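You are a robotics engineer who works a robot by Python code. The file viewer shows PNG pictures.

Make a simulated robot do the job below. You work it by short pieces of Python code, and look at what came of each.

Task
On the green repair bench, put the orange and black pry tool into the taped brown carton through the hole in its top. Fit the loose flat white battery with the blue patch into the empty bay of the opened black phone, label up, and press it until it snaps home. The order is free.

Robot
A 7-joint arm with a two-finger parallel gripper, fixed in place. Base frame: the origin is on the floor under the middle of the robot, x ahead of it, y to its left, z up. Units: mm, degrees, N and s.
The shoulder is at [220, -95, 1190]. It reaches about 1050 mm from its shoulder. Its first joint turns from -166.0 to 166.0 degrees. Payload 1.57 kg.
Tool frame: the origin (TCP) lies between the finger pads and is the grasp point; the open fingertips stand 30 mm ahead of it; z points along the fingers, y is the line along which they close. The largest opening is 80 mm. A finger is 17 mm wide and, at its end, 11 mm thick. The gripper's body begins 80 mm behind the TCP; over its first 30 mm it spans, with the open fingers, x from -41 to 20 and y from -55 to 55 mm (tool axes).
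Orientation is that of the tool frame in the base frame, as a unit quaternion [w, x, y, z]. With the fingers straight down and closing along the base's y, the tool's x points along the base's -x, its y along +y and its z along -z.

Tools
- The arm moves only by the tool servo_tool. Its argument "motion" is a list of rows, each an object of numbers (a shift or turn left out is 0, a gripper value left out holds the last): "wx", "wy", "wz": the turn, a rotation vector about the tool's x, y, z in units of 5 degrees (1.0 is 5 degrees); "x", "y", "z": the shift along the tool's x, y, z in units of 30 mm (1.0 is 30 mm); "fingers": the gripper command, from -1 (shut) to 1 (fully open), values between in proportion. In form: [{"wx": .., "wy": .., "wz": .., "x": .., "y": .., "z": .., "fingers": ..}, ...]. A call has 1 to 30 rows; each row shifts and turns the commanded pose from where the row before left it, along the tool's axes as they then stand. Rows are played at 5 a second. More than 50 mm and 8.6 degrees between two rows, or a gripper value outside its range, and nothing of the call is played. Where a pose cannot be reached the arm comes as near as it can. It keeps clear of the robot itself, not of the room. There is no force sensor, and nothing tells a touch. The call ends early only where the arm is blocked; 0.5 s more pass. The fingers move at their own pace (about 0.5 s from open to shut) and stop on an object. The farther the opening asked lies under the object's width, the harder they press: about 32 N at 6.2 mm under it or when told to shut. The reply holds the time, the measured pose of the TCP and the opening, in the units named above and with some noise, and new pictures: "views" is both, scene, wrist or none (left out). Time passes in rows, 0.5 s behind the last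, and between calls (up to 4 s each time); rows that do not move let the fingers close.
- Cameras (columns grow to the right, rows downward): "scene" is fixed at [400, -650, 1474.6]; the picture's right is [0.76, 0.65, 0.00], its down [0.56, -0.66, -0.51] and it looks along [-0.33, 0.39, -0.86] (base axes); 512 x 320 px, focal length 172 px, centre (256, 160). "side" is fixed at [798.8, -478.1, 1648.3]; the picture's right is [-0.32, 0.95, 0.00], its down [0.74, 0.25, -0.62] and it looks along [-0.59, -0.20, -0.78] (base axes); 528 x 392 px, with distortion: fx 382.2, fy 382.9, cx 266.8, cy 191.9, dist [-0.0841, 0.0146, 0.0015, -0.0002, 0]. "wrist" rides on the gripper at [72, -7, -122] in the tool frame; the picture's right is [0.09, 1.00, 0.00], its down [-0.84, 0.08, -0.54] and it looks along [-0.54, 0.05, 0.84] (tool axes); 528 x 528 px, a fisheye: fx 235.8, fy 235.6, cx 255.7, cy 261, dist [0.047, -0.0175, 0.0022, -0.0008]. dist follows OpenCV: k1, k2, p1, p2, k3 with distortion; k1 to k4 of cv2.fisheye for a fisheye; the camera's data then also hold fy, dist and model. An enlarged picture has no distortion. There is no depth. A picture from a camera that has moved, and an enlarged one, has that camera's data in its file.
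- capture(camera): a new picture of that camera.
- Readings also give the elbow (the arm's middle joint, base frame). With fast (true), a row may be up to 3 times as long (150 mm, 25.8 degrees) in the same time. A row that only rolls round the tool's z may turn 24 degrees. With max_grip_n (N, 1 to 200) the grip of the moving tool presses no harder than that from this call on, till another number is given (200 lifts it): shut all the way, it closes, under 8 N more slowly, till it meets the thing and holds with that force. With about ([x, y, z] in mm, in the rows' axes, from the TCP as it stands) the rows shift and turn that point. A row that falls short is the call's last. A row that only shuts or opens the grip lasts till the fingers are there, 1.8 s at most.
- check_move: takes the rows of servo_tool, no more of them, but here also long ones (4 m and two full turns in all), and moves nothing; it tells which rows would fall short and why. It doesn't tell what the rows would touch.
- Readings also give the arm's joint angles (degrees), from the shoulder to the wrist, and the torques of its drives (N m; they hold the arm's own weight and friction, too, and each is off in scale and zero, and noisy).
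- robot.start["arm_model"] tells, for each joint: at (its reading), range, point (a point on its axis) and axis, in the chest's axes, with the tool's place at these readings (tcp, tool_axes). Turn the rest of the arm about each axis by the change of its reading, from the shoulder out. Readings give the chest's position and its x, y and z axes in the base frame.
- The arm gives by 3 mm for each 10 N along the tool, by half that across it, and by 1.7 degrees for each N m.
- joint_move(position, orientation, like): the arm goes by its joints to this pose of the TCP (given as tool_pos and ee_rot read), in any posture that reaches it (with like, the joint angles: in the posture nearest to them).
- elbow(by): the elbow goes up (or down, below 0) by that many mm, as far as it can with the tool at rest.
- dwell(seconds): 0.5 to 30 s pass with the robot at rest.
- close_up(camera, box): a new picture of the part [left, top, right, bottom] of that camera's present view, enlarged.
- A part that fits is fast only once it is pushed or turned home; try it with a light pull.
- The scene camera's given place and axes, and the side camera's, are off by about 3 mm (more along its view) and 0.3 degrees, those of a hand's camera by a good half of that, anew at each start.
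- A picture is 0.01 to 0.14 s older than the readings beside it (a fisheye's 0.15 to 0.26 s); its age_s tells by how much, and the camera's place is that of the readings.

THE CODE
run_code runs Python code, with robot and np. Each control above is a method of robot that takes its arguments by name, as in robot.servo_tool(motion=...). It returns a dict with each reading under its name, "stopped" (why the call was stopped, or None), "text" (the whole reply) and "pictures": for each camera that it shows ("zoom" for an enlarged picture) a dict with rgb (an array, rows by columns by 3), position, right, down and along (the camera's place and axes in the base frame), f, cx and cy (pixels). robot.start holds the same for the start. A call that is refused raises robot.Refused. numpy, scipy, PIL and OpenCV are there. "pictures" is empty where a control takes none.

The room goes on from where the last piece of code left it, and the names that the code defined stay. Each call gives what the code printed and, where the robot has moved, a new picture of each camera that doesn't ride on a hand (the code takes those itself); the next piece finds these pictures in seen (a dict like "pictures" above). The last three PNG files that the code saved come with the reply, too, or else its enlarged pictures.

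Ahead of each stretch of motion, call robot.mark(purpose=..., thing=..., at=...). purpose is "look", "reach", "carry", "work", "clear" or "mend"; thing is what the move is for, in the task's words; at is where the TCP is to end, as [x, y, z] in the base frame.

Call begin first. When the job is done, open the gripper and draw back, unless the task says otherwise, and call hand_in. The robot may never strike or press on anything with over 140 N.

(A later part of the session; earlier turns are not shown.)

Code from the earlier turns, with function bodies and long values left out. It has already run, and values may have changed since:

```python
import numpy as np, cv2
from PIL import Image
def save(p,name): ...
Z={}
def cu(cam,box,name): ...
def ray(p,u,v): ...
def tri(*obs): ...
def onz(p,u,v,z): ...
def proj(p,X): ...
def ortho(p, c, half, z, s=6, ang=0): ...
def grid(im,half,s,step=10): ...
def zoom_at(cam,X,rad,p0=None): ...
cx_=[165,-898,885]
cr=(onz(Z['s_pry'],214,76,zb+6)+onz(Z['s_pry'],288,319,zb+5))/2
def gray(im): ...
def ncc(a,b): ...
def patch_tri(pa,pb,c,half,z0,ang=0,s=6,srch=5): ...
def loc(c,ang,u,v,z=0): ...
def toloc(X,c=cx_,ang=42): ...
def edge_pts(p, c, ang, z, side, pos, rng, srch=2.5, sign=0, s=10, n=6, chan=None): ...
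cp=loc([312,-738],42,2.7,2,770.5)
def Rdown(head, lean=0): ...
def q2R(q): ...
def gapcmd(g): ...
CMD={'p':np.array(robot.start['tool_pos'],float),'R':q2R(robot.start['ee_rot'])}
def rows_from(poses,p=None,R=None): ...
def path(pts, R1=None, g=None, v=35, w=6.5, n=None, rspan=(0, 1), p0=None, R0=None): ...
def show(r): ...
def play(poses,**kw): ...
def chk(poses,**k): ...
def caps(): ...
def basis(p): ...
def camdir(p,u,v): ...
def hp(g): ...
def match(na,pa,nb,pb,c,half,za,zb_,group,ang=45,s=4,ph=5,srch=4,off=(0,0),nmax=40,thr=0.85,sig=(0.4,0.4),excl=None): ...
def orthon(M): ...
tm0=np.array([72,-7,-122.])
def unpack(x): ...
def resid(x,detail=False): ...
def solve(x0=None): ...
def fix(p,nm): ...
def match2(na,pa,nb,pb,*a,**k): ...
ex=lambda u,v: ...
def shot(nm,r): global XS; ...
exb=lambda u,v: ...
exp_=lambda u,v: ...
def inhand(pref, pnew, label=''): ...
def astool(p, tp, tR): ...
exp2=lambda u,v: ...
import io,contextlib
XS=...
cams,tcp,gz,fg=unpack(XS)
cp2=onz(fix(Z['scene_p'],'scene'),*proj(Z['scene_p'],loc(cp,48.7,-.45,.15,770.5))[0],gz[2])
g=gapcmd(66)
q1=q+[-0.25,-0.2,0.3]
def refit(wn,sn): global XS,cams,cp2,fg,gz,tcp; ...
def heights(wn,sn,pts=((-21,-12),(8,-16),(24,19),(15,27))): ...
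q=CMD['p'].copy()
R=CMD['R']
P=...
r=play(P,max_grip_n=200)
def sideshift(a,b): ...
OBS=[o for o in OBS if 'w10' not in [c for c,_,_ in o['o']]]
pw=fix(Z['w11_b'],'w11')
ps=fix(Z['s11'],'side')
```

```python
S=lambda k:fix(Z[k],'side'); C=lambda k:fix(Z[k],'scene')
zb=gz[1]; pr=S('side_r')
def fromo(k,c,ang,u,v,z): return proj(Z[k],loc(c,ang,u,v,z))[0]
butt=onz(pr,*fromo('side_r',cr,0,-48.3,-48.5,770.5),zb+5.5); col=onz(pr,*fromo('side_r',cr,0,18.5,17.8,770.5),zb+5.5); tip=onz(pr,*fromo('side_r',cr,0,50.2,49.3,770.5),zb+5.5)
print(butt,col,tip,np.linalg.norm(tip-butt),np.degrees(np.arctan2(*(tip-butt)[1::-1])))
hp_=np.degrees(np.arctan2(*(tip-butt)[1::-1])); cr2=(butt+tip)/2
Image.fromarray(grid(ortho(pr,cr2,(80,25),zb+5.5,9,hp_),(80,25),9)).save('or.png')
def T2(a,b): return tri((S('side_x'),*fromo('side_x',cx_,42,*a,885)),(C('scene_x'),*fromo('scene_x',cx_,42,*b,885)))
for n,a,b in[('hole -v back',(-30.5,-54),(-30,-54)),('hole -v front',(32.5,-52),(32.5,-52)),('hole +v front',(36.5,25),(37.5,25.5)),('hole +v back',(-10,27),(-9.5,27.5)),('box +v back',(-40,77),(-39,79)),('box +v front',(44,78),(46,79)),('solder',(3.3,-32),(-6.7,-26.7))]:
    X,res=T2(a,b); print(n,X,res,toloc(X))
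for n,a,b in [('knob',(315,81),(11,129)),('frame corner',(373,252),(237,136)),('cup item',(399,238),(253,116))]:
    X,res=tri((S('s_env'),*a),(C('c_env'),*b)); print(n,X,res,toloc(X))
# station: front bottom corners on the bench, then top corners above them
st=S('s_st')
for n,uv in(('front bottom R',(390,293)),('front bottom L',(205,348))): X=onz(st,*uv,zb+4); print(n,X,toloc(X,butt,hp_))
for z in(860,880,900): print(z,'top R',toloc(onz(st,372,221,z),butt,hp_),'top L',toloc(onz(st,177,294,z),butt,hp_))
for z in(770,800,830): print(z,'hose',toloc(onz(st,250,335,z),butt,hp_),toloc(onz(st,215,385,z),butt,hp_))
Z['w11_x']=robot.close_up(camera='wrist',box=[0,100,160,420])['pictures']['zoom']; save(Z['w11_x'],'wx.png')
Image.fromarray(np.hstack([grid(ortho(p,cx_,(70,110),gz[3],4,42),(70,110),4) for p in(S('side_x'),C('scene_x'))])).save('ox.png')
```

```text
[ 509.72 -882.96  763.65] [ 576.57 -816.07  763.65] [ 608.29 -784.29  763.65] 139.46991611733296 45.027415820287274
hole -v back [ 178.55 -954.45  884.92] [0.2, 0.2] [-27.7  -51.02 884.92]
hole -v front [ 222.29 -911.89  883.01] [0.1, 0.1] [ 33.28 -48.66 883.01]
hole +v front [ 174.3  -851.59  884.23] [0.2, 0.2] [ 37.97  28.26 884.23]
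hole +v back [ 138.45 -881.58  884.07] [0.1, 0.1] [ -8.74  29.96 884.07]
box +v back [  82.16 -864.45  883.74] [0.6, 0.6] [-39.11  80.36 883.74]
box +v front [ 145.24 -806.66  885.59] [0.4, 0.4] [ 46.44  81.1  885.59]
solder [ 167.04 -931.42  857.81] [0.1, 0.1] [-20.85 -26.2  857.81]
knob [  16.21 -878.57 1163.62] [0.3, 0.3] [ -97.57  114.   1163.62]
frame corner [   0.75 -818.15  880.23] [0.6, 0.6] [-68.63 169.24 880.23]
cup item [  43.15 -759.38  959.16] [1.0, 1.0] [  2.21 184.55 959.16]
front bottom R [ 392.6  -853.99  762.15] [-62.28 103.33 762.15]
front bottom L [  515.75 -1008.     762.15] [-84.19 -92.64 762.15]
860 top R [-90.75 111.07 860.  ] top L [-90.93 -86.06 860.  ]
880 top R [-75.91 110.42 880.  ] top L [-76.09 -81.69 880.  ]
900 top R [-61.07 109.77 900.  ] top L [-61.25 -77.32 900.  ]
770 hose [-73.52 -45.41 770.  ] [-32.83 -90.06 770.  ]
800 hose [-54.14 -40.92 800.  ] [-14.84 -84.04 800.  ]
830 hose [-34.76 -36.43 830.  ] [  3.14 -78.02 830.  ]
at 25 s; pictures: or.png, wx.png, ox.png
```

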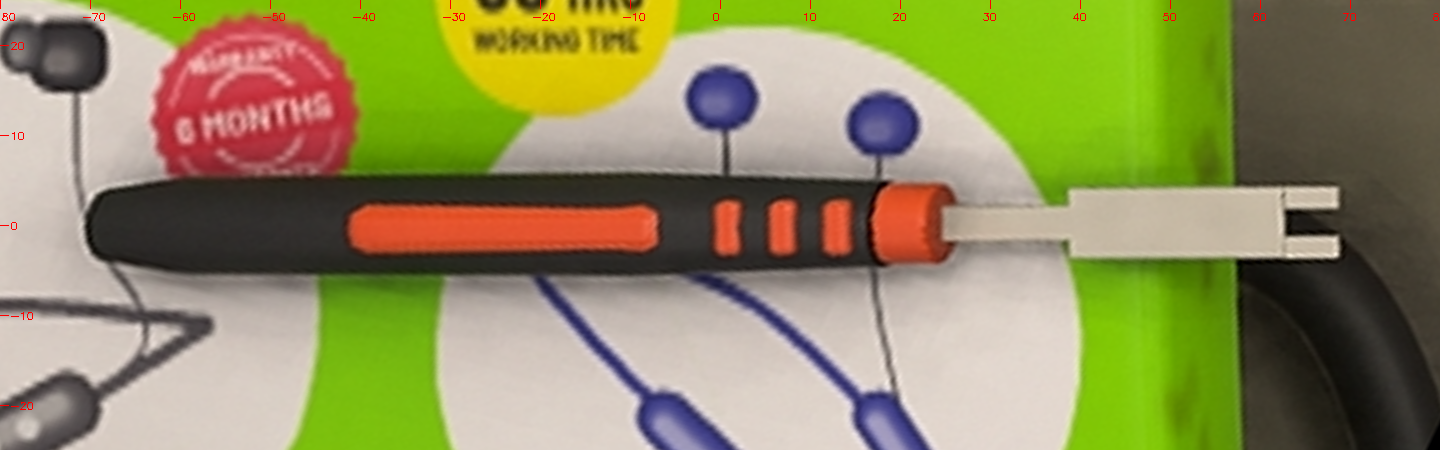

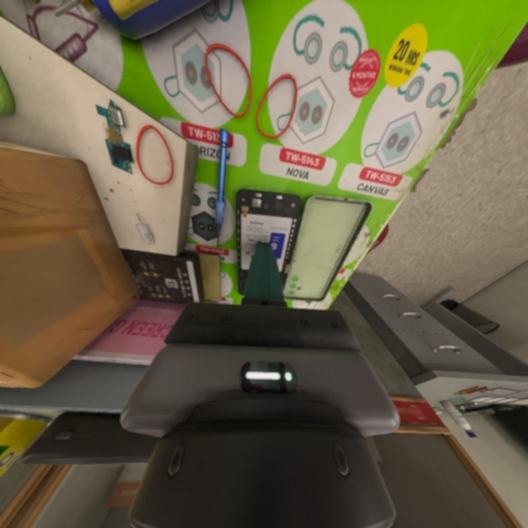

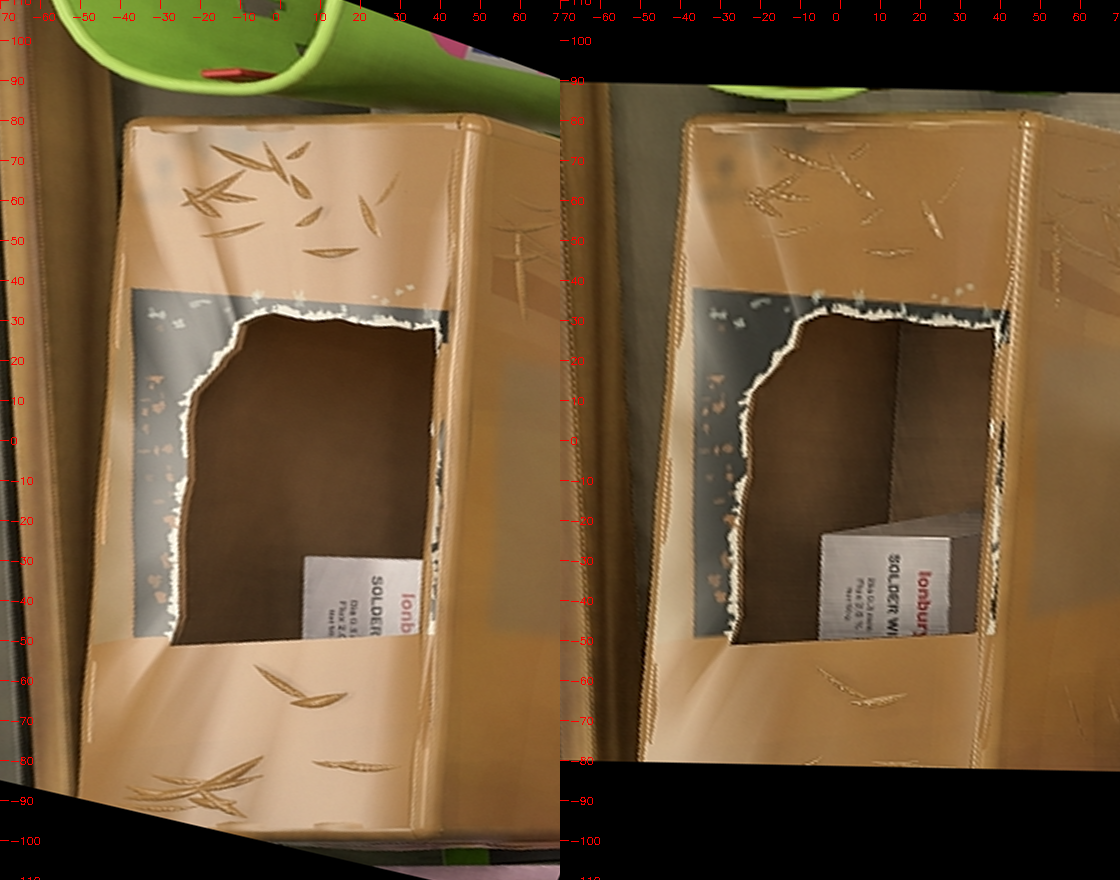

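```python
ax=(tip-butt)/np.linalg.norm(tip-butt); Rg=Rdown(hp_,-30)
off=np.array([2.4,-2.8,0])
def grasp_tcp(bt,ax,R,d=81,clear=0.6):
    low=max(-R.apply([sx*8.5,0,31.3])[2] for sx in(-1,1)); z=zb+clear+low
    G=bt+ax*d; p=G-R.apply([4,0,27.4]); p[2]=z; return p
pg=grasp_tcp(butt,ax,Rg); print(pg)
q=CMD['p'].copy(); R=CMD['R']; ppre=pg+off+Rg.apply([0,0,-12])+[0,0,22]
P1=[(q+[0,0,-3],R,-1),(q+[0,0,-3],R,-1),(q+[0,0,5],R,-1),(q+[0,0,18],R,-1)]
P1+=path([P1[-1][0]+[20,0,70],ppre+[-10,20,70],ppre],Rg,g=gapcmd(32),p0=P1[-1][0],R0=R,v=35,w=7.5,rspan=(0,0.92))
print(len(P1)); chk(P1)
HC=128.4; cdir=np.array([np.cos(np.radians(HC)),np.sin(np.radians(HC)),0]); c0=loc(cx_,42,6.5,0,0)
bt_tool=Rg.inv().apply(butt-pg); print('butt in tool',bt_tool)
def ins(s,z,th,du=0):
    R=Rdown(HC-180,-30+th); return c0+cdir*s+du*np.array([cdir[1],-cdir[0],0])+[0,0,z]-R.apply(bt_tool),R
L=[(pg,Rg,None),(pg+[0,0,80],Rg,None)]+[(*ins(*a),None) for a in((-5,930,55),(5,885,55),(40,840,44),(70,795,34))]
for l in L: print(l[0])
chk([(ppre,Rg,None)]+[(a+off,b,c) for a,b,c in L])
```

```text
[ 574.2  -818.41  790.11]
22
every row is in reach
butt in tool [-65.78   0.    68.53]
[ 574.2  -818.41  790.11]
[ 574.2  -818.41  870.11]
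[ 191.98 -921.6  1019.91]
[ 185.77 -913.76  974.91]
[ 174.33 -899.33  922.41]
[ 164.14 -886.47  867.95]
every row is in reach
at 25 s; pictures: scene, side
```

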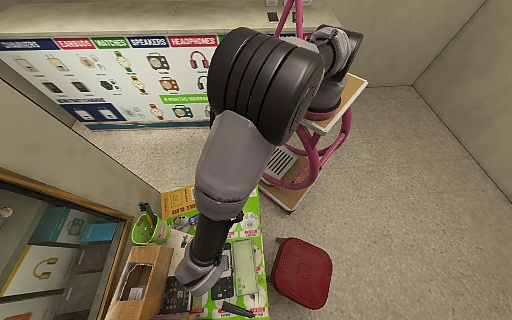

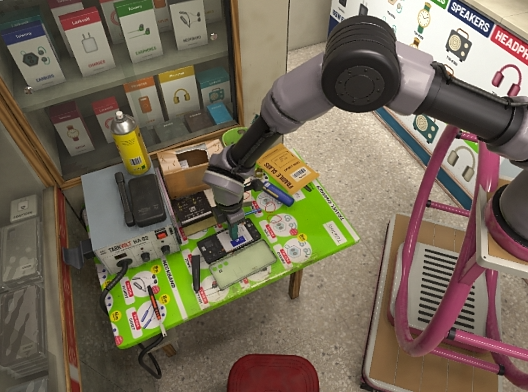

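```python
robot.mark(purpose='work',thing='white battery with the blue patch',at=[307.5,-733,795.5])
r=play(P1[:1])
Z['s12']=zoom_at('side',[cp2[0]+5,cp2[1],775],70); sideshift('s11','s12')
robot.mark(purpose='reach',thing='orange and black pry tool',at=[float(x) for x in pg])
r=play(P1[2:])
W13=shot('w13',r); save(W13,'w13.png'); print(W13['position'])
Z['s13p']=zoom_at('side',[cp2[0]+5,cp2[1],775],70); sideshift('s11','s13p')
cu('wrist',[185,110,335,310],'w13_r')
Z['s13']=zoom_at('side',cr2+[3,3,10],85); save(Z['s13'],'s13.png')
```

```text
t 25.7 pos [307.6, -734.7, 796.2] cmd [ 310.03 -735.92  786.5 ] rot err(base) [-0.03  0.25 -0.2 ] gap 0.0 stopped None
  J [80.4, 65.6, -2.7, 83.6, -4.6, 35.9, -53.9] T [-2.08, -20.73, -0.26, -4.49, 0.27, -1.09, 0.07] elbow [287.8, -501.8, 1331.0]
qr 0.0 0.0 0.98; patch 0.0 -0.1 1.0; patch2 0.0 -0.1 1.0; txt 0.0 -0.1 0.98; corner 0.0 -0.1 0.98; phone txt 0.0 0.0 0.98; phone qr 0.0 0.0 0.98; 
t 30.1 pos [578.3, -815.3, 822.8] cmd [ 580.84 -816.97  822.5 ] rot err(base) [ 0.12  0.26 -0.2 ] gap 31.8 stopped None
  J [38.6, 91.5, -56.2, 42.7, 15.7, 63.7, 57.4] T [-1.65, -37.09, -8.5, -3.83, -0.21, -0.26, 0.05] elbow [534.6, -390.4, 1154.6]
[ 662.9 -722.1  891.3]
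qr -0.1 -0.1 0.95; patch -0.1 -0.1 0.98; patch2 -0.1 -0.1 1.0; txt -0.1 -0.1 0.97; corner 0.0 -0.1 0.97; phone txt 0.0 -0.1 0.95; phone qr -0.1 -0.1 0.97; 
w13_r 2.29 times; it has an f, cx and cy of its own 539.6 251.2 410.4 (528, 528, 3)
at 30 s; pictures: scene, side, w13.png, w13_r.png, s13.png
```

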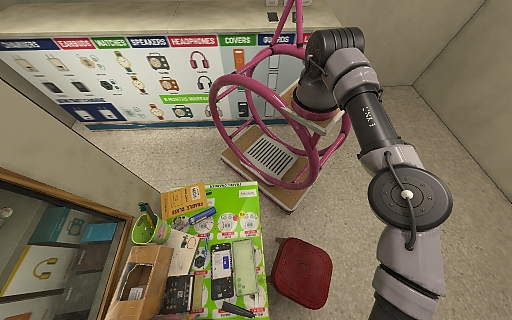

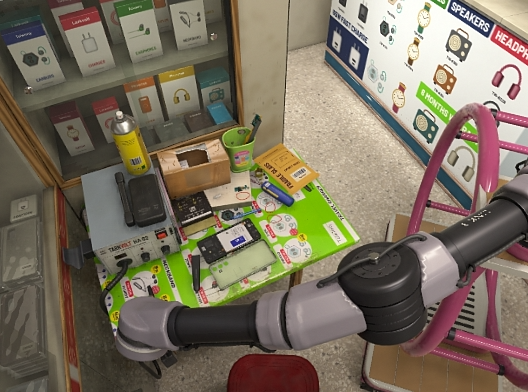

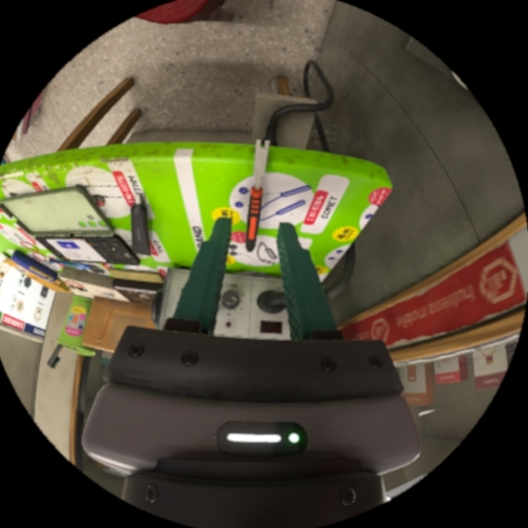

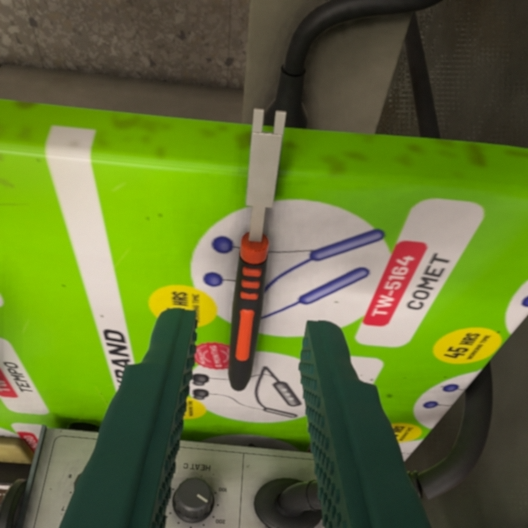

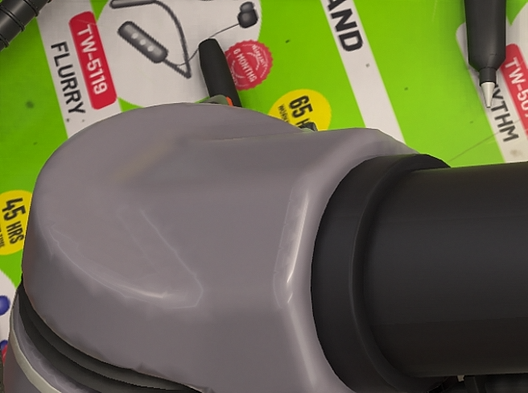

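```python
exr=lambda u,v:abs(v)<14 or u>42 or u<-45
for i in range(2):
    OBS=[o for o in OBS if 'w13' not in [c for c,_,_ in o['o']]]
    print(match2('side',Z['side_r'],'w13',Z['w13_r'],cr2,(70,90),gz[1],gz[1],'benchr',45,ph=5,srch=5,thr=.88,excl=exr),match2('side',Z['s_pry'],'w13',Z['w13_r'],cr2,(70,110),gz[1],gz[1],'benchr',45,ph=5,srch=5,thr=.88,excl=exr))
    with contextlib.redirect_stdout(io.StringIO()): XS=solve(XS)
    cams,tcp,gz,fg=unpack(XS); print(tcp['w13'][0],np.degrees((tcp['w13'][1]*CMD['R'].inv()).as_rotvec()),gz,XS[-6:])
pw=fix(Z['w13_r'],'w13'); pr=S('side_r')
for u,h in((7,(9,3)),(-9,(4,3)),(39,(4,5)),(65,(6,6))):
    X,res,c_=patch_tri(pr,pw,loc(cr2,hp_,u,0),h,gz[1]+(8 if u<20 else 4.5),hp_,srch=4); print(u,toloc(X,cr2,hp_)-[0,0,gz[1]],res,c_)
Image.fromarray(np.vstack([grid(ortho(p,cr2,(80,22),gz[1]+4.5,9,hp_),(80,22),9) for p in(pr,pw)])).save('or.png')
```

```text
30 30
[ 579.95 -813.59  821.09] [-0.07  0.17 -0.2 ] [763.01 758.87 765.08 885.95] [-0.29  0.61 -0.91 -0.02 -0.02 -0.07]
27 33
[ 579.94 -813.58  821.08] [-0.07  0.17 -0.2 ] [763.01 758.88 765.08 885.95] [-0.3   0.61 -0.92 -0.02 -0.02 -0.07]
7 [ 8.37  0.3  10.9 ] [0.0, 0.0] 0.9
-9 [-7.6   0.3  10.84] [0.0, 0.0] 0.96
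39 [38.37 -0.02  2.99] [0.1, 0.1] 0.69
65 [65.52  0.14  5.78] [0.0, 0.0] 0.89
at 30 s; pictures: or.png
```

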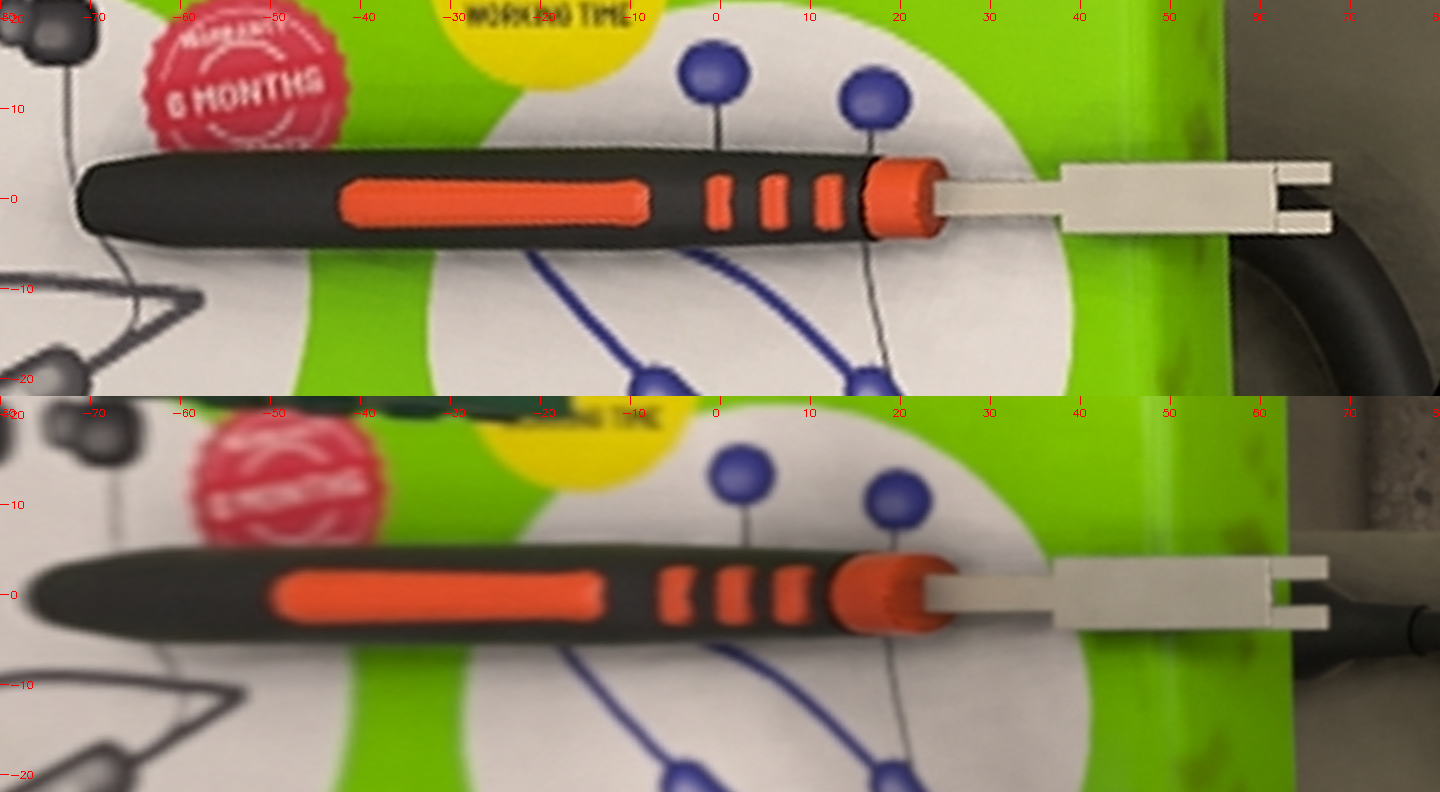

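```python
tp=tcp['w13'][0]; print(toloc(tp,cr2,hp_))
tgt=loc(cr2,hp_,21.2,0.2,gz[1]+31.5); d=tgt-tp; print(d)
robot.mark(purpose='reach',thing='orange and black pry tool',at=[float(x) for x in tgt])
b=CMD['p']+d; R=Rdown(hp_+0.15,-30)
P=path([b+[0,0,14],b],R,g=gapcmd(24),v=10)
r=play(P+[(b,R,-1)]*8,max_grip_n=14)
W14=shot('w14',r); print(W14['position']); cu('wrist',[195,130,325,330],'w14_r'); cu('wrist',[215,175,300,260],'w14_f')
```

```text
[ 28.98  -0.65 821.08]
[ -6.1   -4.9  -30.71]
t 34.6 pos [572.8, -821.3, 792.5] cmd [ 574.74 -821.87  791.79] rot err(base) [ 0.09  0.24 -0.45] gap 10.4 stopped None
  J [40.9, 94.9, -56.2, 38.1, 15.4, 63.9, 59.3] T [-1.84, -37.3, -7.95, -3.77, -0.29, -0.25, 0.08] elbow [521.7, -404.5, 1130.0]
[ 655.7 -728.3  860.8]
w14_r 2.39 times; it has an f, cx and cy of its own 562.8 251.6 354.3 (528, 528, 3)
w14_f 5.90 times; it has an f, cx and cy of its own 1391.0 252.7 533.8 (528, 528, 3)
at 35 s; pictures: scene, side, w14_r.png, w14_f.png
```

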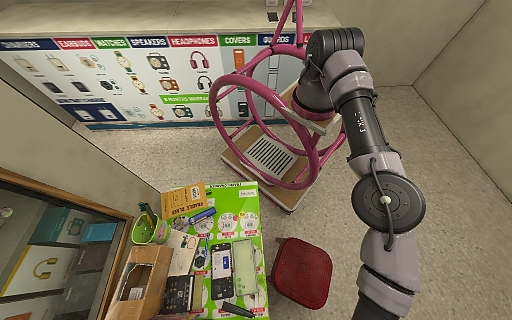

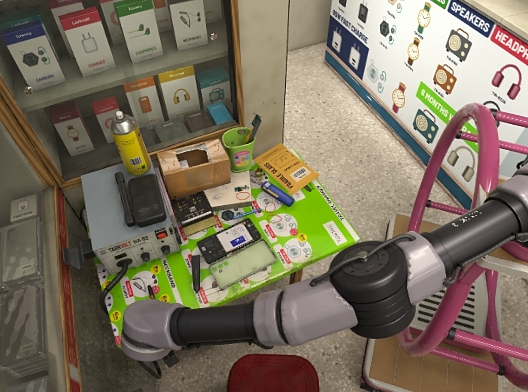

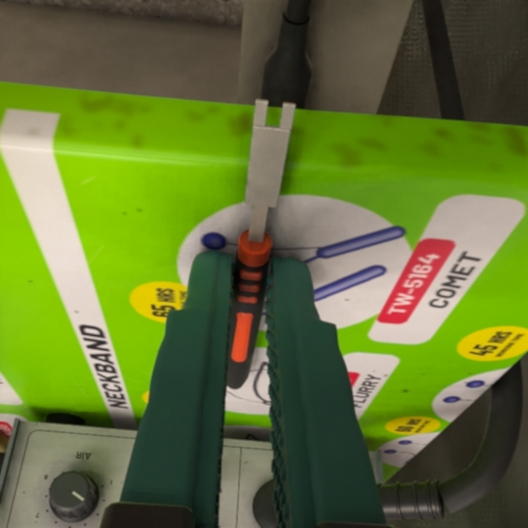

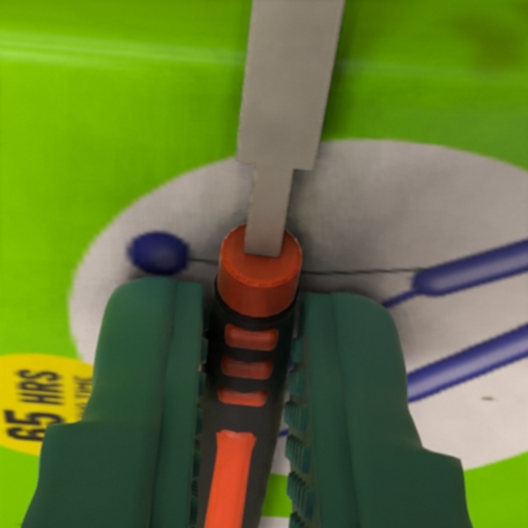

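```python
print(match2('side',Z['side_r'],'w14',Z['w14_r'],cr2,(70,90),gz[1],gz[1],'benchr',45,ph=5,srch=5,thr=.88,excl=exr),match2('w13',Z['w13_r'],'w14',Z['w14_r'],cr2,(70,110),gz[1],gz[1],'benchr',45,ph=5,srch=5,thr=.88,excl=exr))
with contextlib.redirect_stdout(io.StringIO()): XS=solve(XS)
cams,tcp,gz,fg=unpack(XS); tp,tR=tcp['w14']; print(toloc(tp,cr2,hp_)-[0,0,gz[1]],gz)
bt_tool=tR.inv().apply(loc(cr2,hp_,-70,0.2,gz[1]+5.4)-tp); tip_tool=tR.inv().apply(loc(cr2,hp_,69,0.2,gz[1]+5.5)-tp); print(bt_tool,tip_tool)
robot.mark(purpose='carry',thing='orange and black pry tool',at=[164,-886,868])
q=CMD['p'].copy(); R=CMD['R']
r=play([(q+[0,0,z],R,None) for z in(2,7,15,25)])
cu('wrist',[195,130,325,330],'w15_r'); cu('wrist',[215,175,300,260],'w15_f')
Image.fromarray(np.hstack([Z['w14_r']['rgb'],Z['w15_r']['rgb']])).save('a.png'); Image.fromarray(np.hstack([Z['w14_f']['rgb'],Z['w15_f']['rgb']])).save('b.png')
```

```text
24 25
[20.37 -0.77 31.32] [763.6  759.47 765.67 886.48]
[-65.09  -0.51  67.84] [55.02 -1.15 -2.12]
t 35.8 pos [573.6, -820.6, 816.4] cmd [ 574.74 -821.87  816.79] rot err(base) [ 0.09  0.24 -0.45] gap 10.4 stopped None
  J [39.7, 92.1, -55.9, 41.5, 15.2, 63.7, 57.7] T [-0.79, -36.46, -9.05, -4.29, -0.47, -0.16, 0.15] elbow [529.7, -400.6, 1153.3]
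w15_r 2.39 times; it has an f, cx and cy of its own 562.8 251.6 354.3 (528, 528, 3)
w15_f 5.90 times; it has an f, cx and cy of its own 1391.0 252.7 533.8 (528, 528, 3)
at 36 s; pictures: scene, side, w15_f.png, a.png, b.png
```

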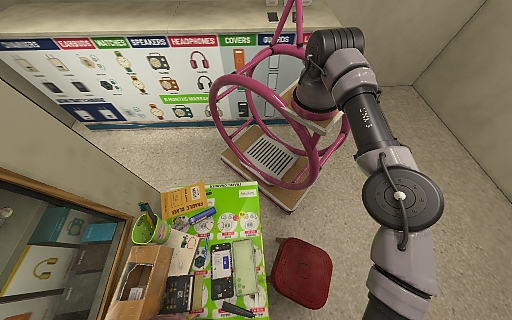

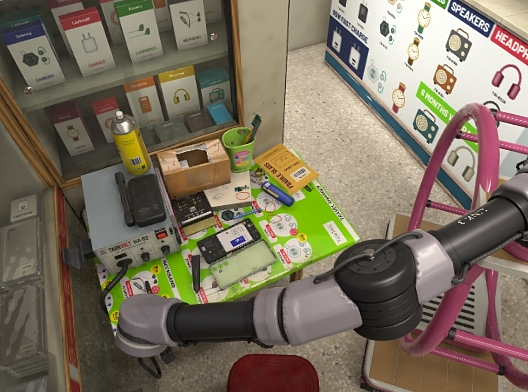

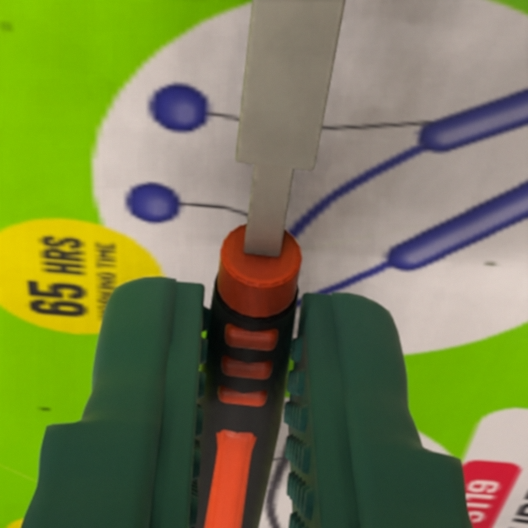

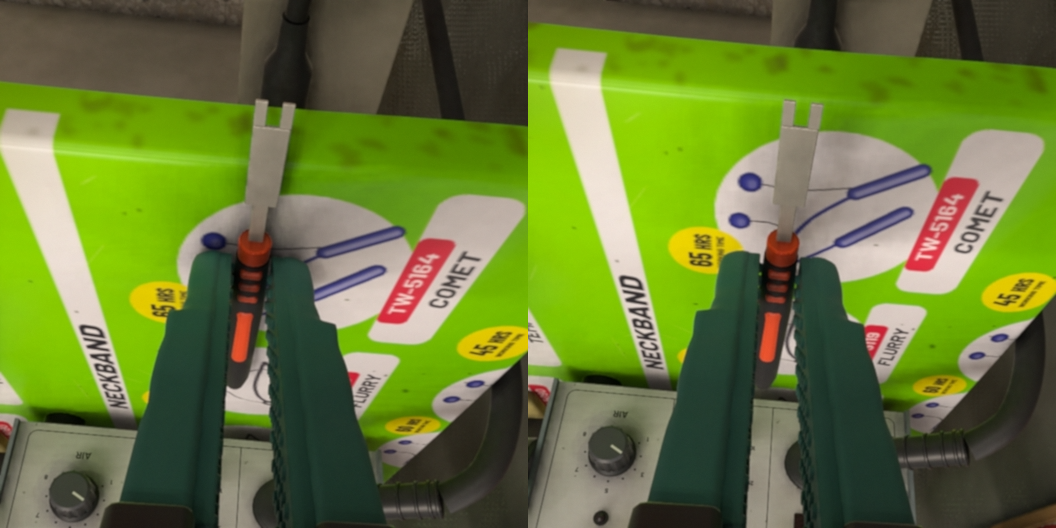

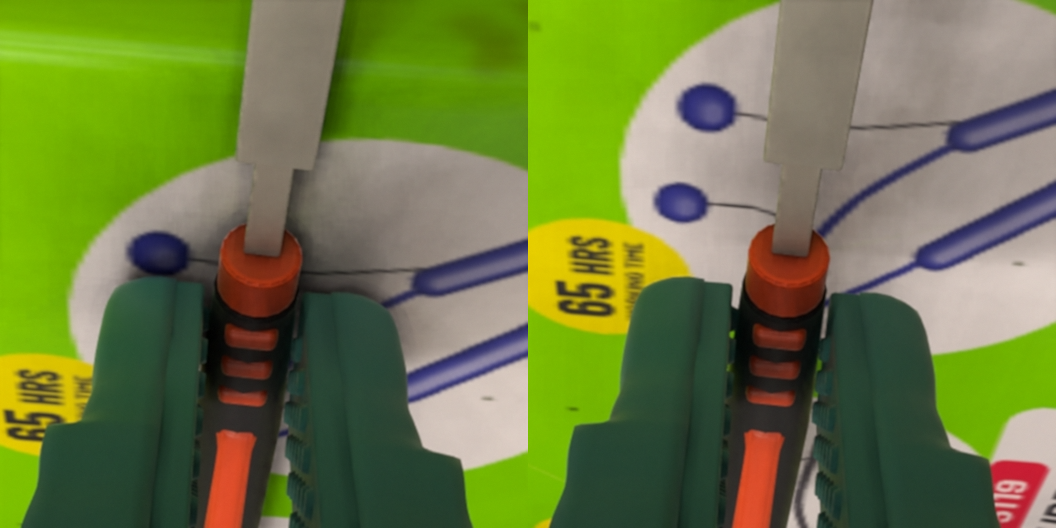

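```python
bt_tool=np.array([-65.3,0,68.0]); tip_tool=np.array([55.0,0,-2.1]); off=np.array([2.0,-2.6,0.3])
pe,Re=ins(2,908,54); pe=pe+off; a=CMD['p'].copy()
P=path([a+[-10,30,170],pe+[110,130,75],pe],Re,v=32,w=6.5,rspan=(0.08,0.95))
for q,R,_ in P[::2]:
    print(q,'butt',toloc(q+R.apply(bt_tool)),'cam',toloc(q+R.apply(tm0)))
print(len(P),max(np.linalg.norm(x[0]-y[0]) for x,y in zip(P,P[1:]))); chk(P)
```

```text
[ 574.56 -821.38  819.56] butt [ 265.21 -222.13  793.32] cam [ 478.4  -203.28  889.22]
[ 571.41 -817.61  841.56] butt [ 265.4  -217.21  815.32] cam [ 478.59 -198.37  911.21]
[ 556.46 -811.13  883.49] butt [ 259.85 -194.86  853.04] cam [ 469.32 -192.13  958.47]
[ 525.66 -806.2   927.53] butt [ 245.05 -157.55  888.5 ] cam [ 442.18 -182.33 1013.11]
[ 485.11 -805.15  963.21] butt [ 223.44 -118.58  915.09] cam [ 401.79 -166.19 1059.74]
[ 438.6  -808.4   990.55] butt [197.17 -81.32 933.27] cam [ 351.24 -145.97 1097.84]
[ 388.74 -816.37 1009.89] butt [167.37 -48.3  943.84] cam [ 292.88 -123.31 1127.2 ]
[ 337.59 -829.67 1021.26] butt [134.53 -21.61 947.27] cam [ 228.63  -99.8  1147.35]
[ 287.26 -849.11 1024.27] butt [ 98.96  -3.38 943.58] cam [ 160.38  -77.41 1157.47]
[ 240.46 -875.41 1018.32] butt [ 61.47   4.09 932.5 ] cam [  90.57  -58.64 1156.59]
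[ 206.63 -902.61 1006.34] butt [ 29.86   0.66 917.66] cam [  33.83  -47.84 1147.08]
[ 192.14 -917.8   998.11] butt [  8.94  -0.94 909.43] cam [  12.9   -49.44 1138.84]
24 27.059287011378167
every row is in reach
at 36 s; pictures: scene, side
```

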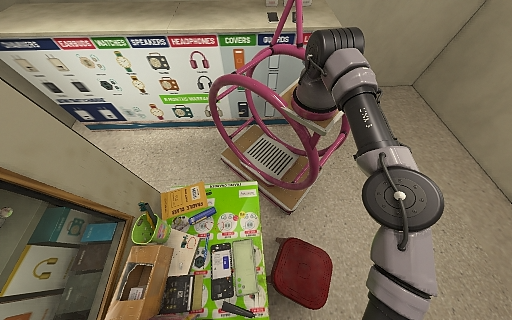

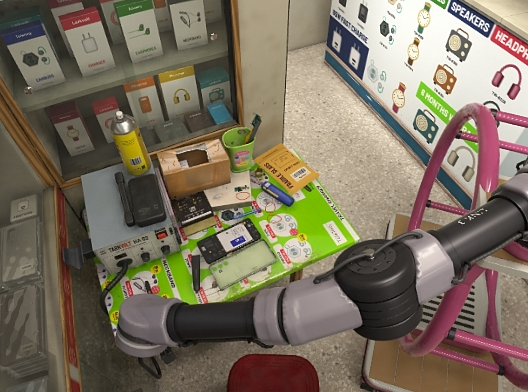

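```python
robot.mark(purpose='carry',thing='orange and black pry tool',at=[164,-886,868])
r=play(P)
W16=shot('w16',r); save(W16,'w16.png'); print(W16['position'])
cu('wrist',[195,130,325,330],'w16_r'); cu('wrist',[180,120,340,280],'w16_x')
Z['s16']=zoom_at('side',[168,-895,915],95); save(Z['s16'],'s16.png')
```

```text
t 41.6 pos [188.5, -916.6, 999.2] cmd [ 190.46 -919.76  996.98] rot err(base) [-0.19 -0.03 -0.08] gap 10.4 stopped None
  J [75.9, 69.7, -49.6, 59.5, 54.6, 73.8, 80.3] T [-1.22, -35.8, -8.86, -6.07, 0.48, 0.0, 0.14] elbow [290.3, -506.7, 1316.2]
[ 203.4 -923.8 1139.4]
w16_r 2.39 times; it has an f, cx and cy of its own 562.8 251.6 354.3 (528, 528, 3)
w16_x 2.83 times; it has an f, cx and cy of its own 667.3 248.5 469.6 (528, 528, 3)
at 42 s; pictures: scene, side, w16_r.png, w16_x.png, s16.png
```

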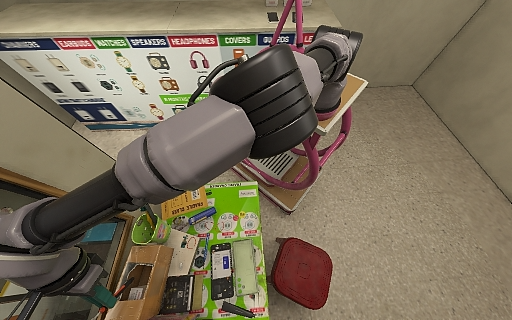

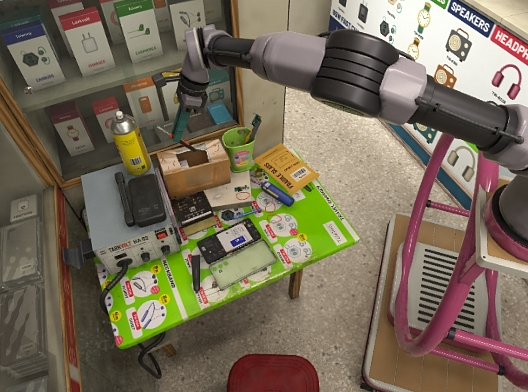

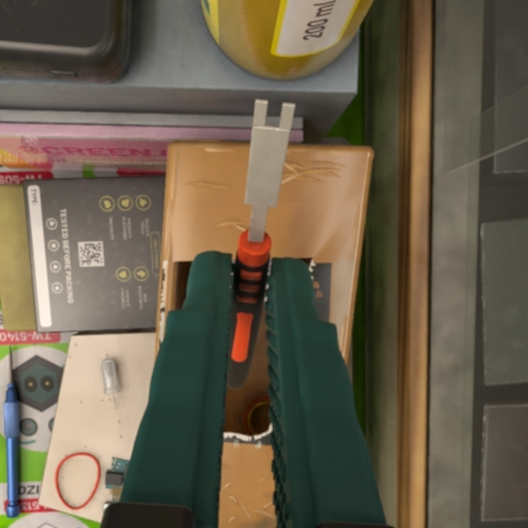

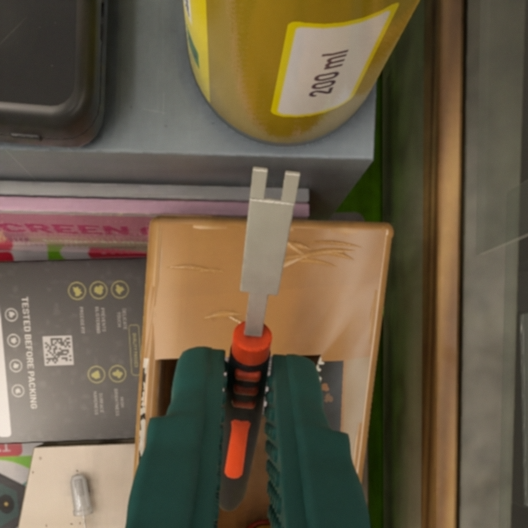

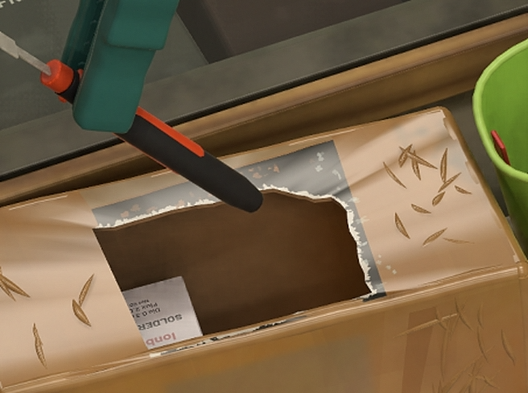

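```python
Z['w16_i']=robot.close_up(camera='wrist',box=[215,255,295,345])['pictures']['zoom']
Image.fromarray(np.clip(Z['w16_i']['rgb'].astype(float)**0.6*10,0,255).astype(np.uint8)).save('i.png')
Z['c16']=zoom_at('scene',[168,-895,905],75); save(Z['c16'],'c16.png')
exx=lambda u,v:abs(u)>36 or (-56<v<33) or v>72 or v<-92
print(match2('side',Z['side_x'],'w16',Z['w16_r'],cx_,(55,105),gz[3],gz[3],'box',42,thr=0.7,srch=6,excl=exx),match2('scene',Z['scene_x'],'w16',Z['w16_r'],cx_,(55,105),gz[3],gz[3],'box',42,thr=0.7,srch=6,excl=exx))
with contextlib.redirect_stdout(io.StringIO()): XS=solve(XS)
cams,tcp,gz,fg=unpack(XS); tp,tR=tcp['w16']; print(tp,gz,XS[-6:])
print('butt by arm',toloc(tp+tR.apply(bt_tool)),'tip',toloc(tp+tR.apply(tip_tool)))
X,res=tri((S('s16'),258,206),(fix(Z['w16_r'],'w16'),236,383)); print('butt stereo',toloc(X),res)
X,res=tri((S('s16'),51,72),(fix(Z['w16_r'],'w16'),256,241)); print('collar stereo',toloc(X),res,'expected',toloc(tp+tR.apply(bt_tool+(tip_tool-bt_tool)*95/139)))
Image.fromarray(np.hstack([grid(ortho(p,cx_,(70,110),gz[3],4,42),(70,110),4) for p in(S('side_x'),fix(Z['w16_r'],'w16'))])).save('ox.png')
```

```text
1 1
[ 188.3  -916.52  998.75] [763.51 759.38 765.58 887.21] [ 0.45 -0.72  0.1  -0.02 -0.01  0.  ]
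butt by arm [  6.8    2.41 910.01] tip [   1.8   -78.59 1023.14]
butt stereo [  6.43   2.53 908.63] [0.8, 0.8]
collar stereo [  3.18 -52.39 986.19] [0.4, 0.4] expected [  3.38 -52.95 987.33]
at 42 s; pictures: i.png, c16.png, ox.png
```

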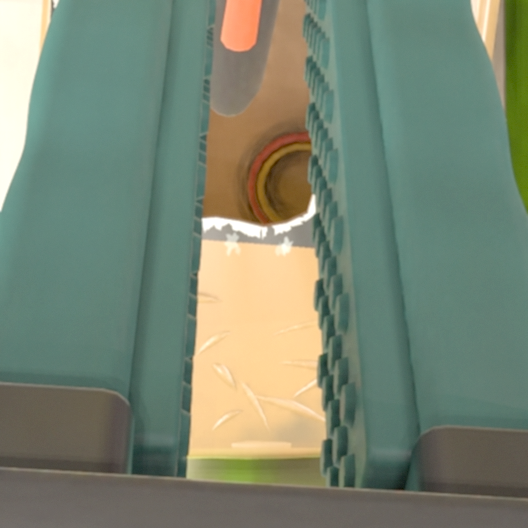

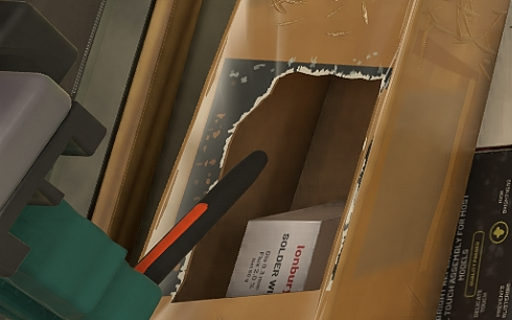

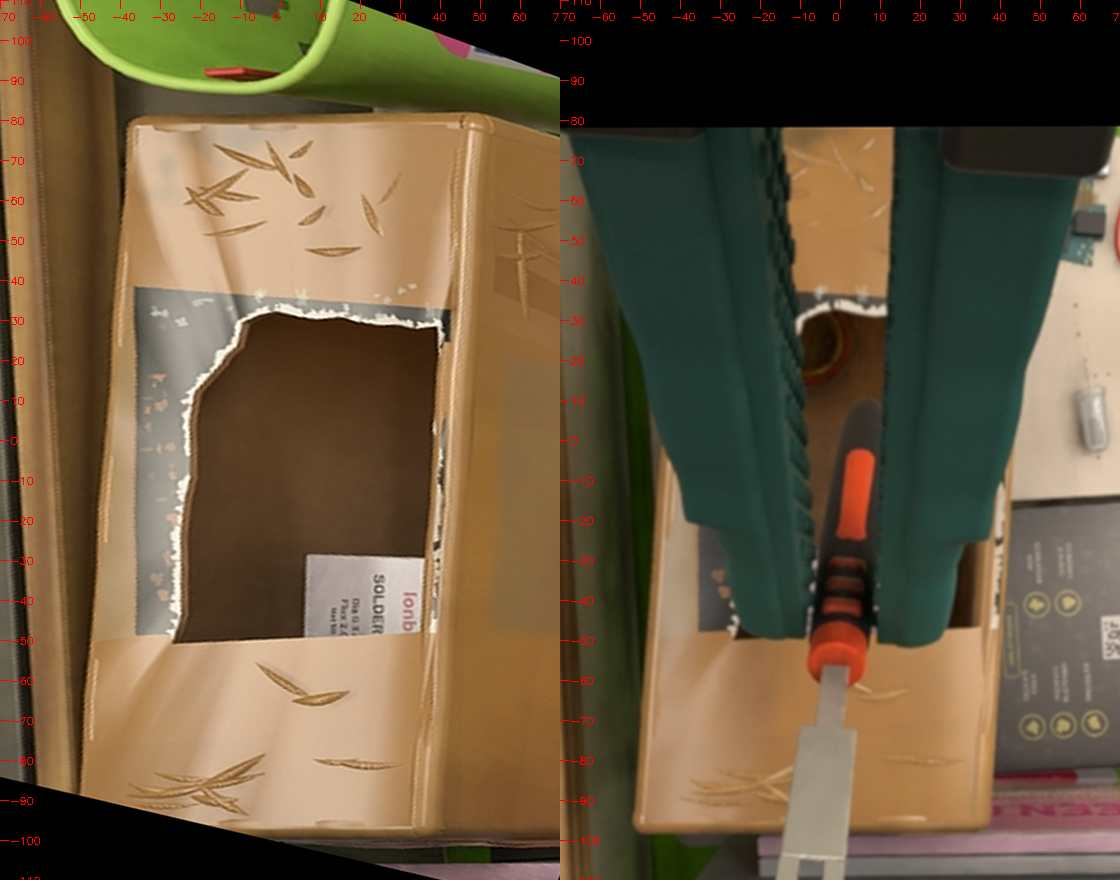

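```python
pw=fix(Z['w16_r'],'w16')
for n,a,b,c in(('black qr',None,(388,223),(91,254)),('band',None,(431,30),(78,480))):
    X,res=tri((C('c_box'),*b),(pw,*c)); print(n,toloc(X),res)
for z in(778,783,788):
    print(z,'front +v bottom',toloc(onz(S('s_box'),441,286,z)),'front -v bottom',toloc(onz(S('s_box'),146,366,z)),'floor/back wall',toloc(onz(C('c16'),333,82,z)),toloc(onz(C('c16'),290,208,z)))
print('solder top',toloc(onz(C('c16'),248,222,859)),toloc(onz(C('c16'),322,222,859)),toloc(tri((C('c16'),248,222),(S('s16'),183,277))[0]))
from scipy.interpolate import PchipInterpolator as Pch
K=np.array([(2,908,54),(14,880,52),(36,846,44),(58,818,37),(68,802,34),(70,795,33.5)],float)
tt=np.r_[0,np.cumsum(np.linalg.norm(np.diff(K[:,:2],axis=0),axis=1))]; f=Pch(tt,K)
def sz(X): return np.array([(X-c0)@cdir,X[2]])
def dseg(p,a,b):
    t=np.clip((p-a)@(b-a)/((b-a)@(b-a)),0,1); return np.linalg.norm(a+t*(b-a)-p)
for t in np.linspace(0,tt[-1],14):
    q,R=ins(*f(t)); A=sz(q+R.apply(bt_tool)); B=sz(q+R.apply(tip_tool)); F=[sz(q+R.apply([x,0,z])) for x in(-9,9) for z in(30,-80)]
    print(f(t),'tip',B,'| +edge',round(dseg(np.array([29,884.]),A,B),1),'-edge',round(dseg(np.array([-49.5,885.]),A,B),1),'solder',round(dseg(np.array([-26,858.5]),A,B),1),'finger+edge',round(dseg(np.array([29,885.]),F[0],F[1]),1),'finger-edge',round(dseg(np.array([-49.5,885.]),F[2],F[3]),1),'cam',sz(q+R.apply(tm0)))
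```

```text
black qr [ 95.1  -51.16 784.33] [0.7, 0.7]
band [106.38  95.19 784.72] [0.4, 0.4]
778 front +v bottom [ 43.94  79.83 778.  ] front -v bottom [  33.98 -100.19  778.  ] floor/back wall [-43.85  27.21 778.  ] [-48.98 -28.47 778.  ]
783 front +v bottom [ 48.02  78.75 783.  ] front -v bottom [  38.12 -100.24  783.  ] floor/back wall [-41.07  27.23 783.  ] [-46.17 -28.04 783.  ]
788 front +v bottom [ 52.1   77.66 788.  ] front -v bottom [  42.25 -100.28  788.  ] floor/back wall [-38.3   27.26 788.  ] [-43.36 -27.61 788.  ]
solder top [-20.93 -26.35 859.  ] [ 12.92 -27.09 859.  ] [-20.36 -25.72 859.24]
[  2. 908.  54.] tip [ -79.39 1020.97] | +edge 36.1 -edge 55.2 solder 56.9 finger+edge 102.3 finger-edge 87.9 cam [ -46.15 1137.42]
[  5.6  898.37  53.65] tip [ -76.47 1010.85] | +edge 27.5 -edge 52.4 solder 50.9 finger+edge 92.6 finger-edge 78.0 cam [ -43.93 1127.5 ]
[  9.63 888.98  52.92] tip [ -73.86 1000.4 ] | +edge 20.0 -edge 49.7 solder 46.9 finger+edge 83.0 finger-edge 68.1 cam [ -42.82 1117.45]
[ 14.07 879.86  51.98] tip [-71.24 989.89] | +edge 15.5 -edge 47.1 solder 44.8 finger+edge 73.6 finger-edge 58.6 cam [ -42.12 1107.44]
[ 19.05 871.01  50.53] tip [-69.03 978.85] | +edge 15.9 -edge 44.2 solder 42.8 finger+edge 64.4 finger-edge 49.2 cam [ -42.89 1097.09]
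[ 24.55 862.38  48.44] tip [-67.41 966.92] | +edge 17.6 -edge 40.7 solder 40.5 finger+edge 55.5 finger-edge 40.1 cam [ -45.62 1086.05]
[ 30.37 853.92  46.09] tip [-65.79 954.62] | +edge 19.8 -edge 36.3 solder 37.6 finger+edge 47.1 finger-edge 32.2 cam [ -48.88 1074.54]
[ 36.29 845.59  43.9 ] tip [-63.64 942.54] | +edge 22.5 -edge 31.5 solder 34.1 finger+edge 39.8 finger-edge 27.5 cam [ -51.34 1063.01]
[ 42.53 837.52  41.84] tip [-60.83 930.81] | +edge 25.4 -edge 26.4 solder 30.3 finger+edge 33.3 finger-edge 27.6 cam [ -52.86 1051.65]
[ 49.05 829.63  39.77] tip [-57.61 919.13] | +edge 28.8 -edge 20.9 solder 26.1 finger+edge 27.1 finger-edge 32.2 cam [ -54.01 1040.17]
[ 55.39 821.62  37.8 ] tip [-54.28 907.41] | +edge 32.9 -edge 14.7 solder 21.1 finger+edge 21.5 finger-edge 38.2 cam [ -54.84 1028.5 ]
[ 61.36 813.3   35.96] tip [-51.   895.52] | +edge 37.9 -edge 7.6 solder 15.1 finger+edge 16.7 finger-edge 43.4 cam [ -55.45 1016.53]
[ 66.85 804.62  34.32] tip [-47.84 883.58] | +edge 43.9 -edge 2.2 solder 8.3 finger+edge 12.5 finger-edge 47.8 cam [ -55.76 1004.42]
[ 70.  795.   33.5] tip [-45.8  872.31] | +edge 51.3 -edge 13.2 solder 0.5 finger+edge 9.9 finger-edge 50.5 cam [-55.44 993.03]
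at 42 s; pictures: none, as the robot has not moved
```

```python
off=np.array([2.1,-3.2,-1.0])
K=np.array([(2,909,54,0),(12,880,52,1),(34,847,45,2.5),(57,823,38.8,3.6),(68.5,808,36,4),(70,794,35.5,4)],float)
tt=np.r_[0,np.cumsum(np.linalg.norm(np.diff(K[:,:2],axis=0),axis=1))]; f=Pch(tt,K)
vel=np.array([.4,.8,1,1,1,1,1,1,1,1,.9,.8,.7,.6,.5,.4,.25]); ts=np.cumsum(vel)/vel.sum()*tt[-1]
P=[]; mins=[]
for t in ts:
    q,R=ins(*f(t)); P.append((q+off,R,None)); A=sz(q+R.apply(bt_tool)); B=sz(q+R.apply(tip_tool)); F=[sz(q+R.apply([x,0,z])) for x in(-9,9) for z in(30,-80)]
    mins.append([dseg(np.array([29,884.]),A,B),dseg(np.array([-49.5,885.]),A,B),dseg(np.array([-26,859]),A,B),dseg(np.array([29,885.]),F[0],F[1])])
mins=np.array(mins); print(mins.min(0),B,P[0][0]-CMD['p'])
assert (mins.min(0)>[12,5,2,5]).all()
t_=robot.check_move(motion=rows_from(P))['text']; print(t_); assert 'every row' in t_
robot.mark(purpose='carry',thing='orange and black pry tool',at=[float(x) for x in P[-1][0]-off])
r=play(P)
W17=shot('w17',r); save(W17,'w17.png'); cu('wrist',[195,130,325,330],'w17_r')
Z['s17']=zoom_at('side',[168,-895,885],80); save(Z['s17'],'s17.png')
```

```text
[17.16  6.59  3.29  6.77] [-43.03 875.31] [-0.32  0.13 -4.41]
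every row is in reach
t 45.3 pos [166.6, -884.4, 868.5] cmd [ 167.91 -885.34  866.95] rot err(base) [-0.1   0.33 -0.16] gap 10.4 stopped None
  J [75.9, 83.3, -54.8, 50.0, 43.7, 78.3, 89.5] T [-0.92, -36.93, -8.77, -4.64, 0.23, -0.08, 0.17] elbow [296.1, -526.7, 1216.8]
w17_r 2.39 times; it has an f, cx and cy of its own 562.8 251.6 354.3 (528, 528, 3)
at 45 s; pictures: scene, side, w17.png, w17_r.png, s17.png
```

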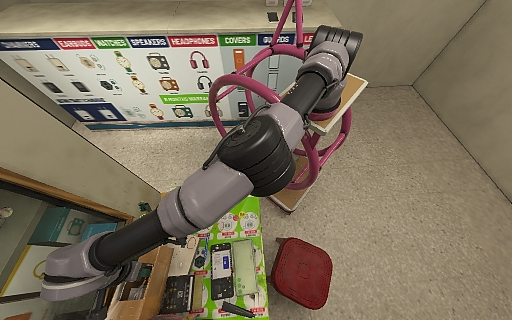

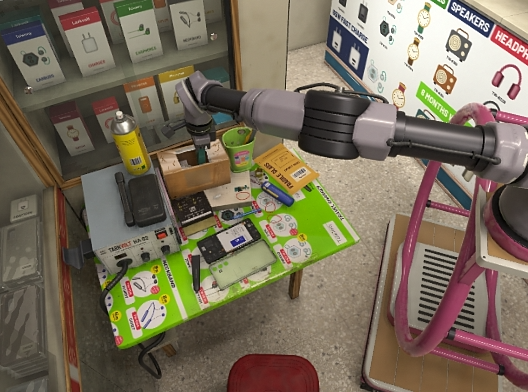

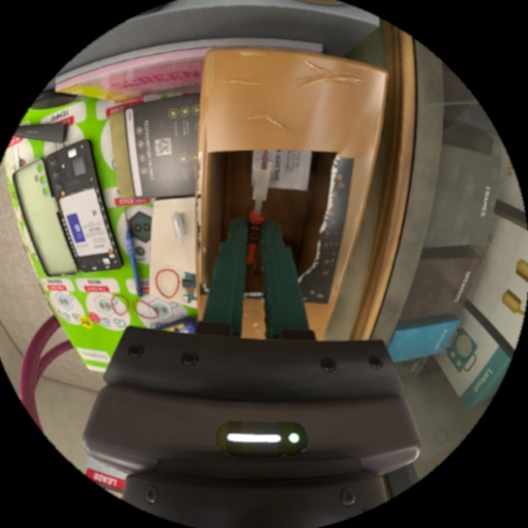

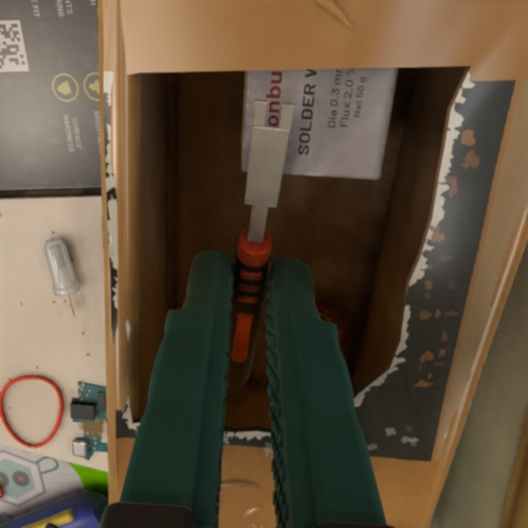

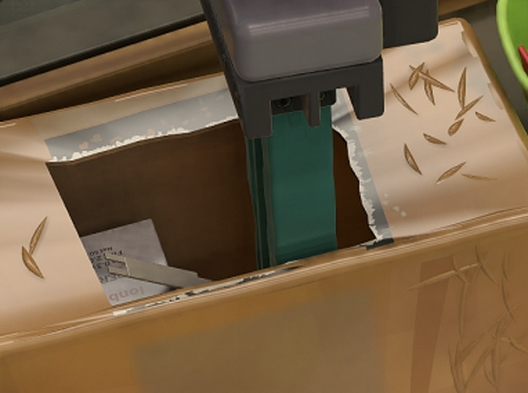

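```python
X,res=tri((S('s17'),108,259),(fix(Z['w17_r'],'w17'),288,103)); print('blade tip',toloc(X),res)
robot.mark(purpose='clear',thing='orange and black pry tool',at=[160,-877,955])
q=CMD['p']+[0,0,-2]; R=CMD['R']; g=gapcmd(16); up=R.apply([0,0,-1.])
P=[(q,R,None)]+[(q,R,g)]*4+[(q+up*d,R,g) for d in(4,14,32,54,74,86)]
r=play(P)
W18=shot('w18',r); save(W18,'w18.png'); cu('wrist',[195,130,325,330],'w18_r')
Z['s18']=zoom_at('side',[168,-895,885],80); save(Z['s18'],'s18.png')
```

```text
blade tip [  5.22 -42.64 874.55] [0.2, 0.2]
t 48.2 pos [160.4, -876.4, 953.0] cmd [ 162.79 -878.88  950.55] rot err(base) [-0.05  0.43 -0.16] gap 16.1 stopped None
  J [74.0, 76.2, -57.1, 54.9, 39.6, 83.8, 86.0] T [-1.19, -35.77, -9.41, -5.23, 0.03, 0.09, 0.16] elbow [305.6, -514.8, 1269.9]
w18_r 2.39 times; it has an f, cx and cy of its own 562.8 251.6 354.3 (528, 528, 3)
at 48 s; pictures: scene, side, w18.png, w18_r.png, s18.png
```

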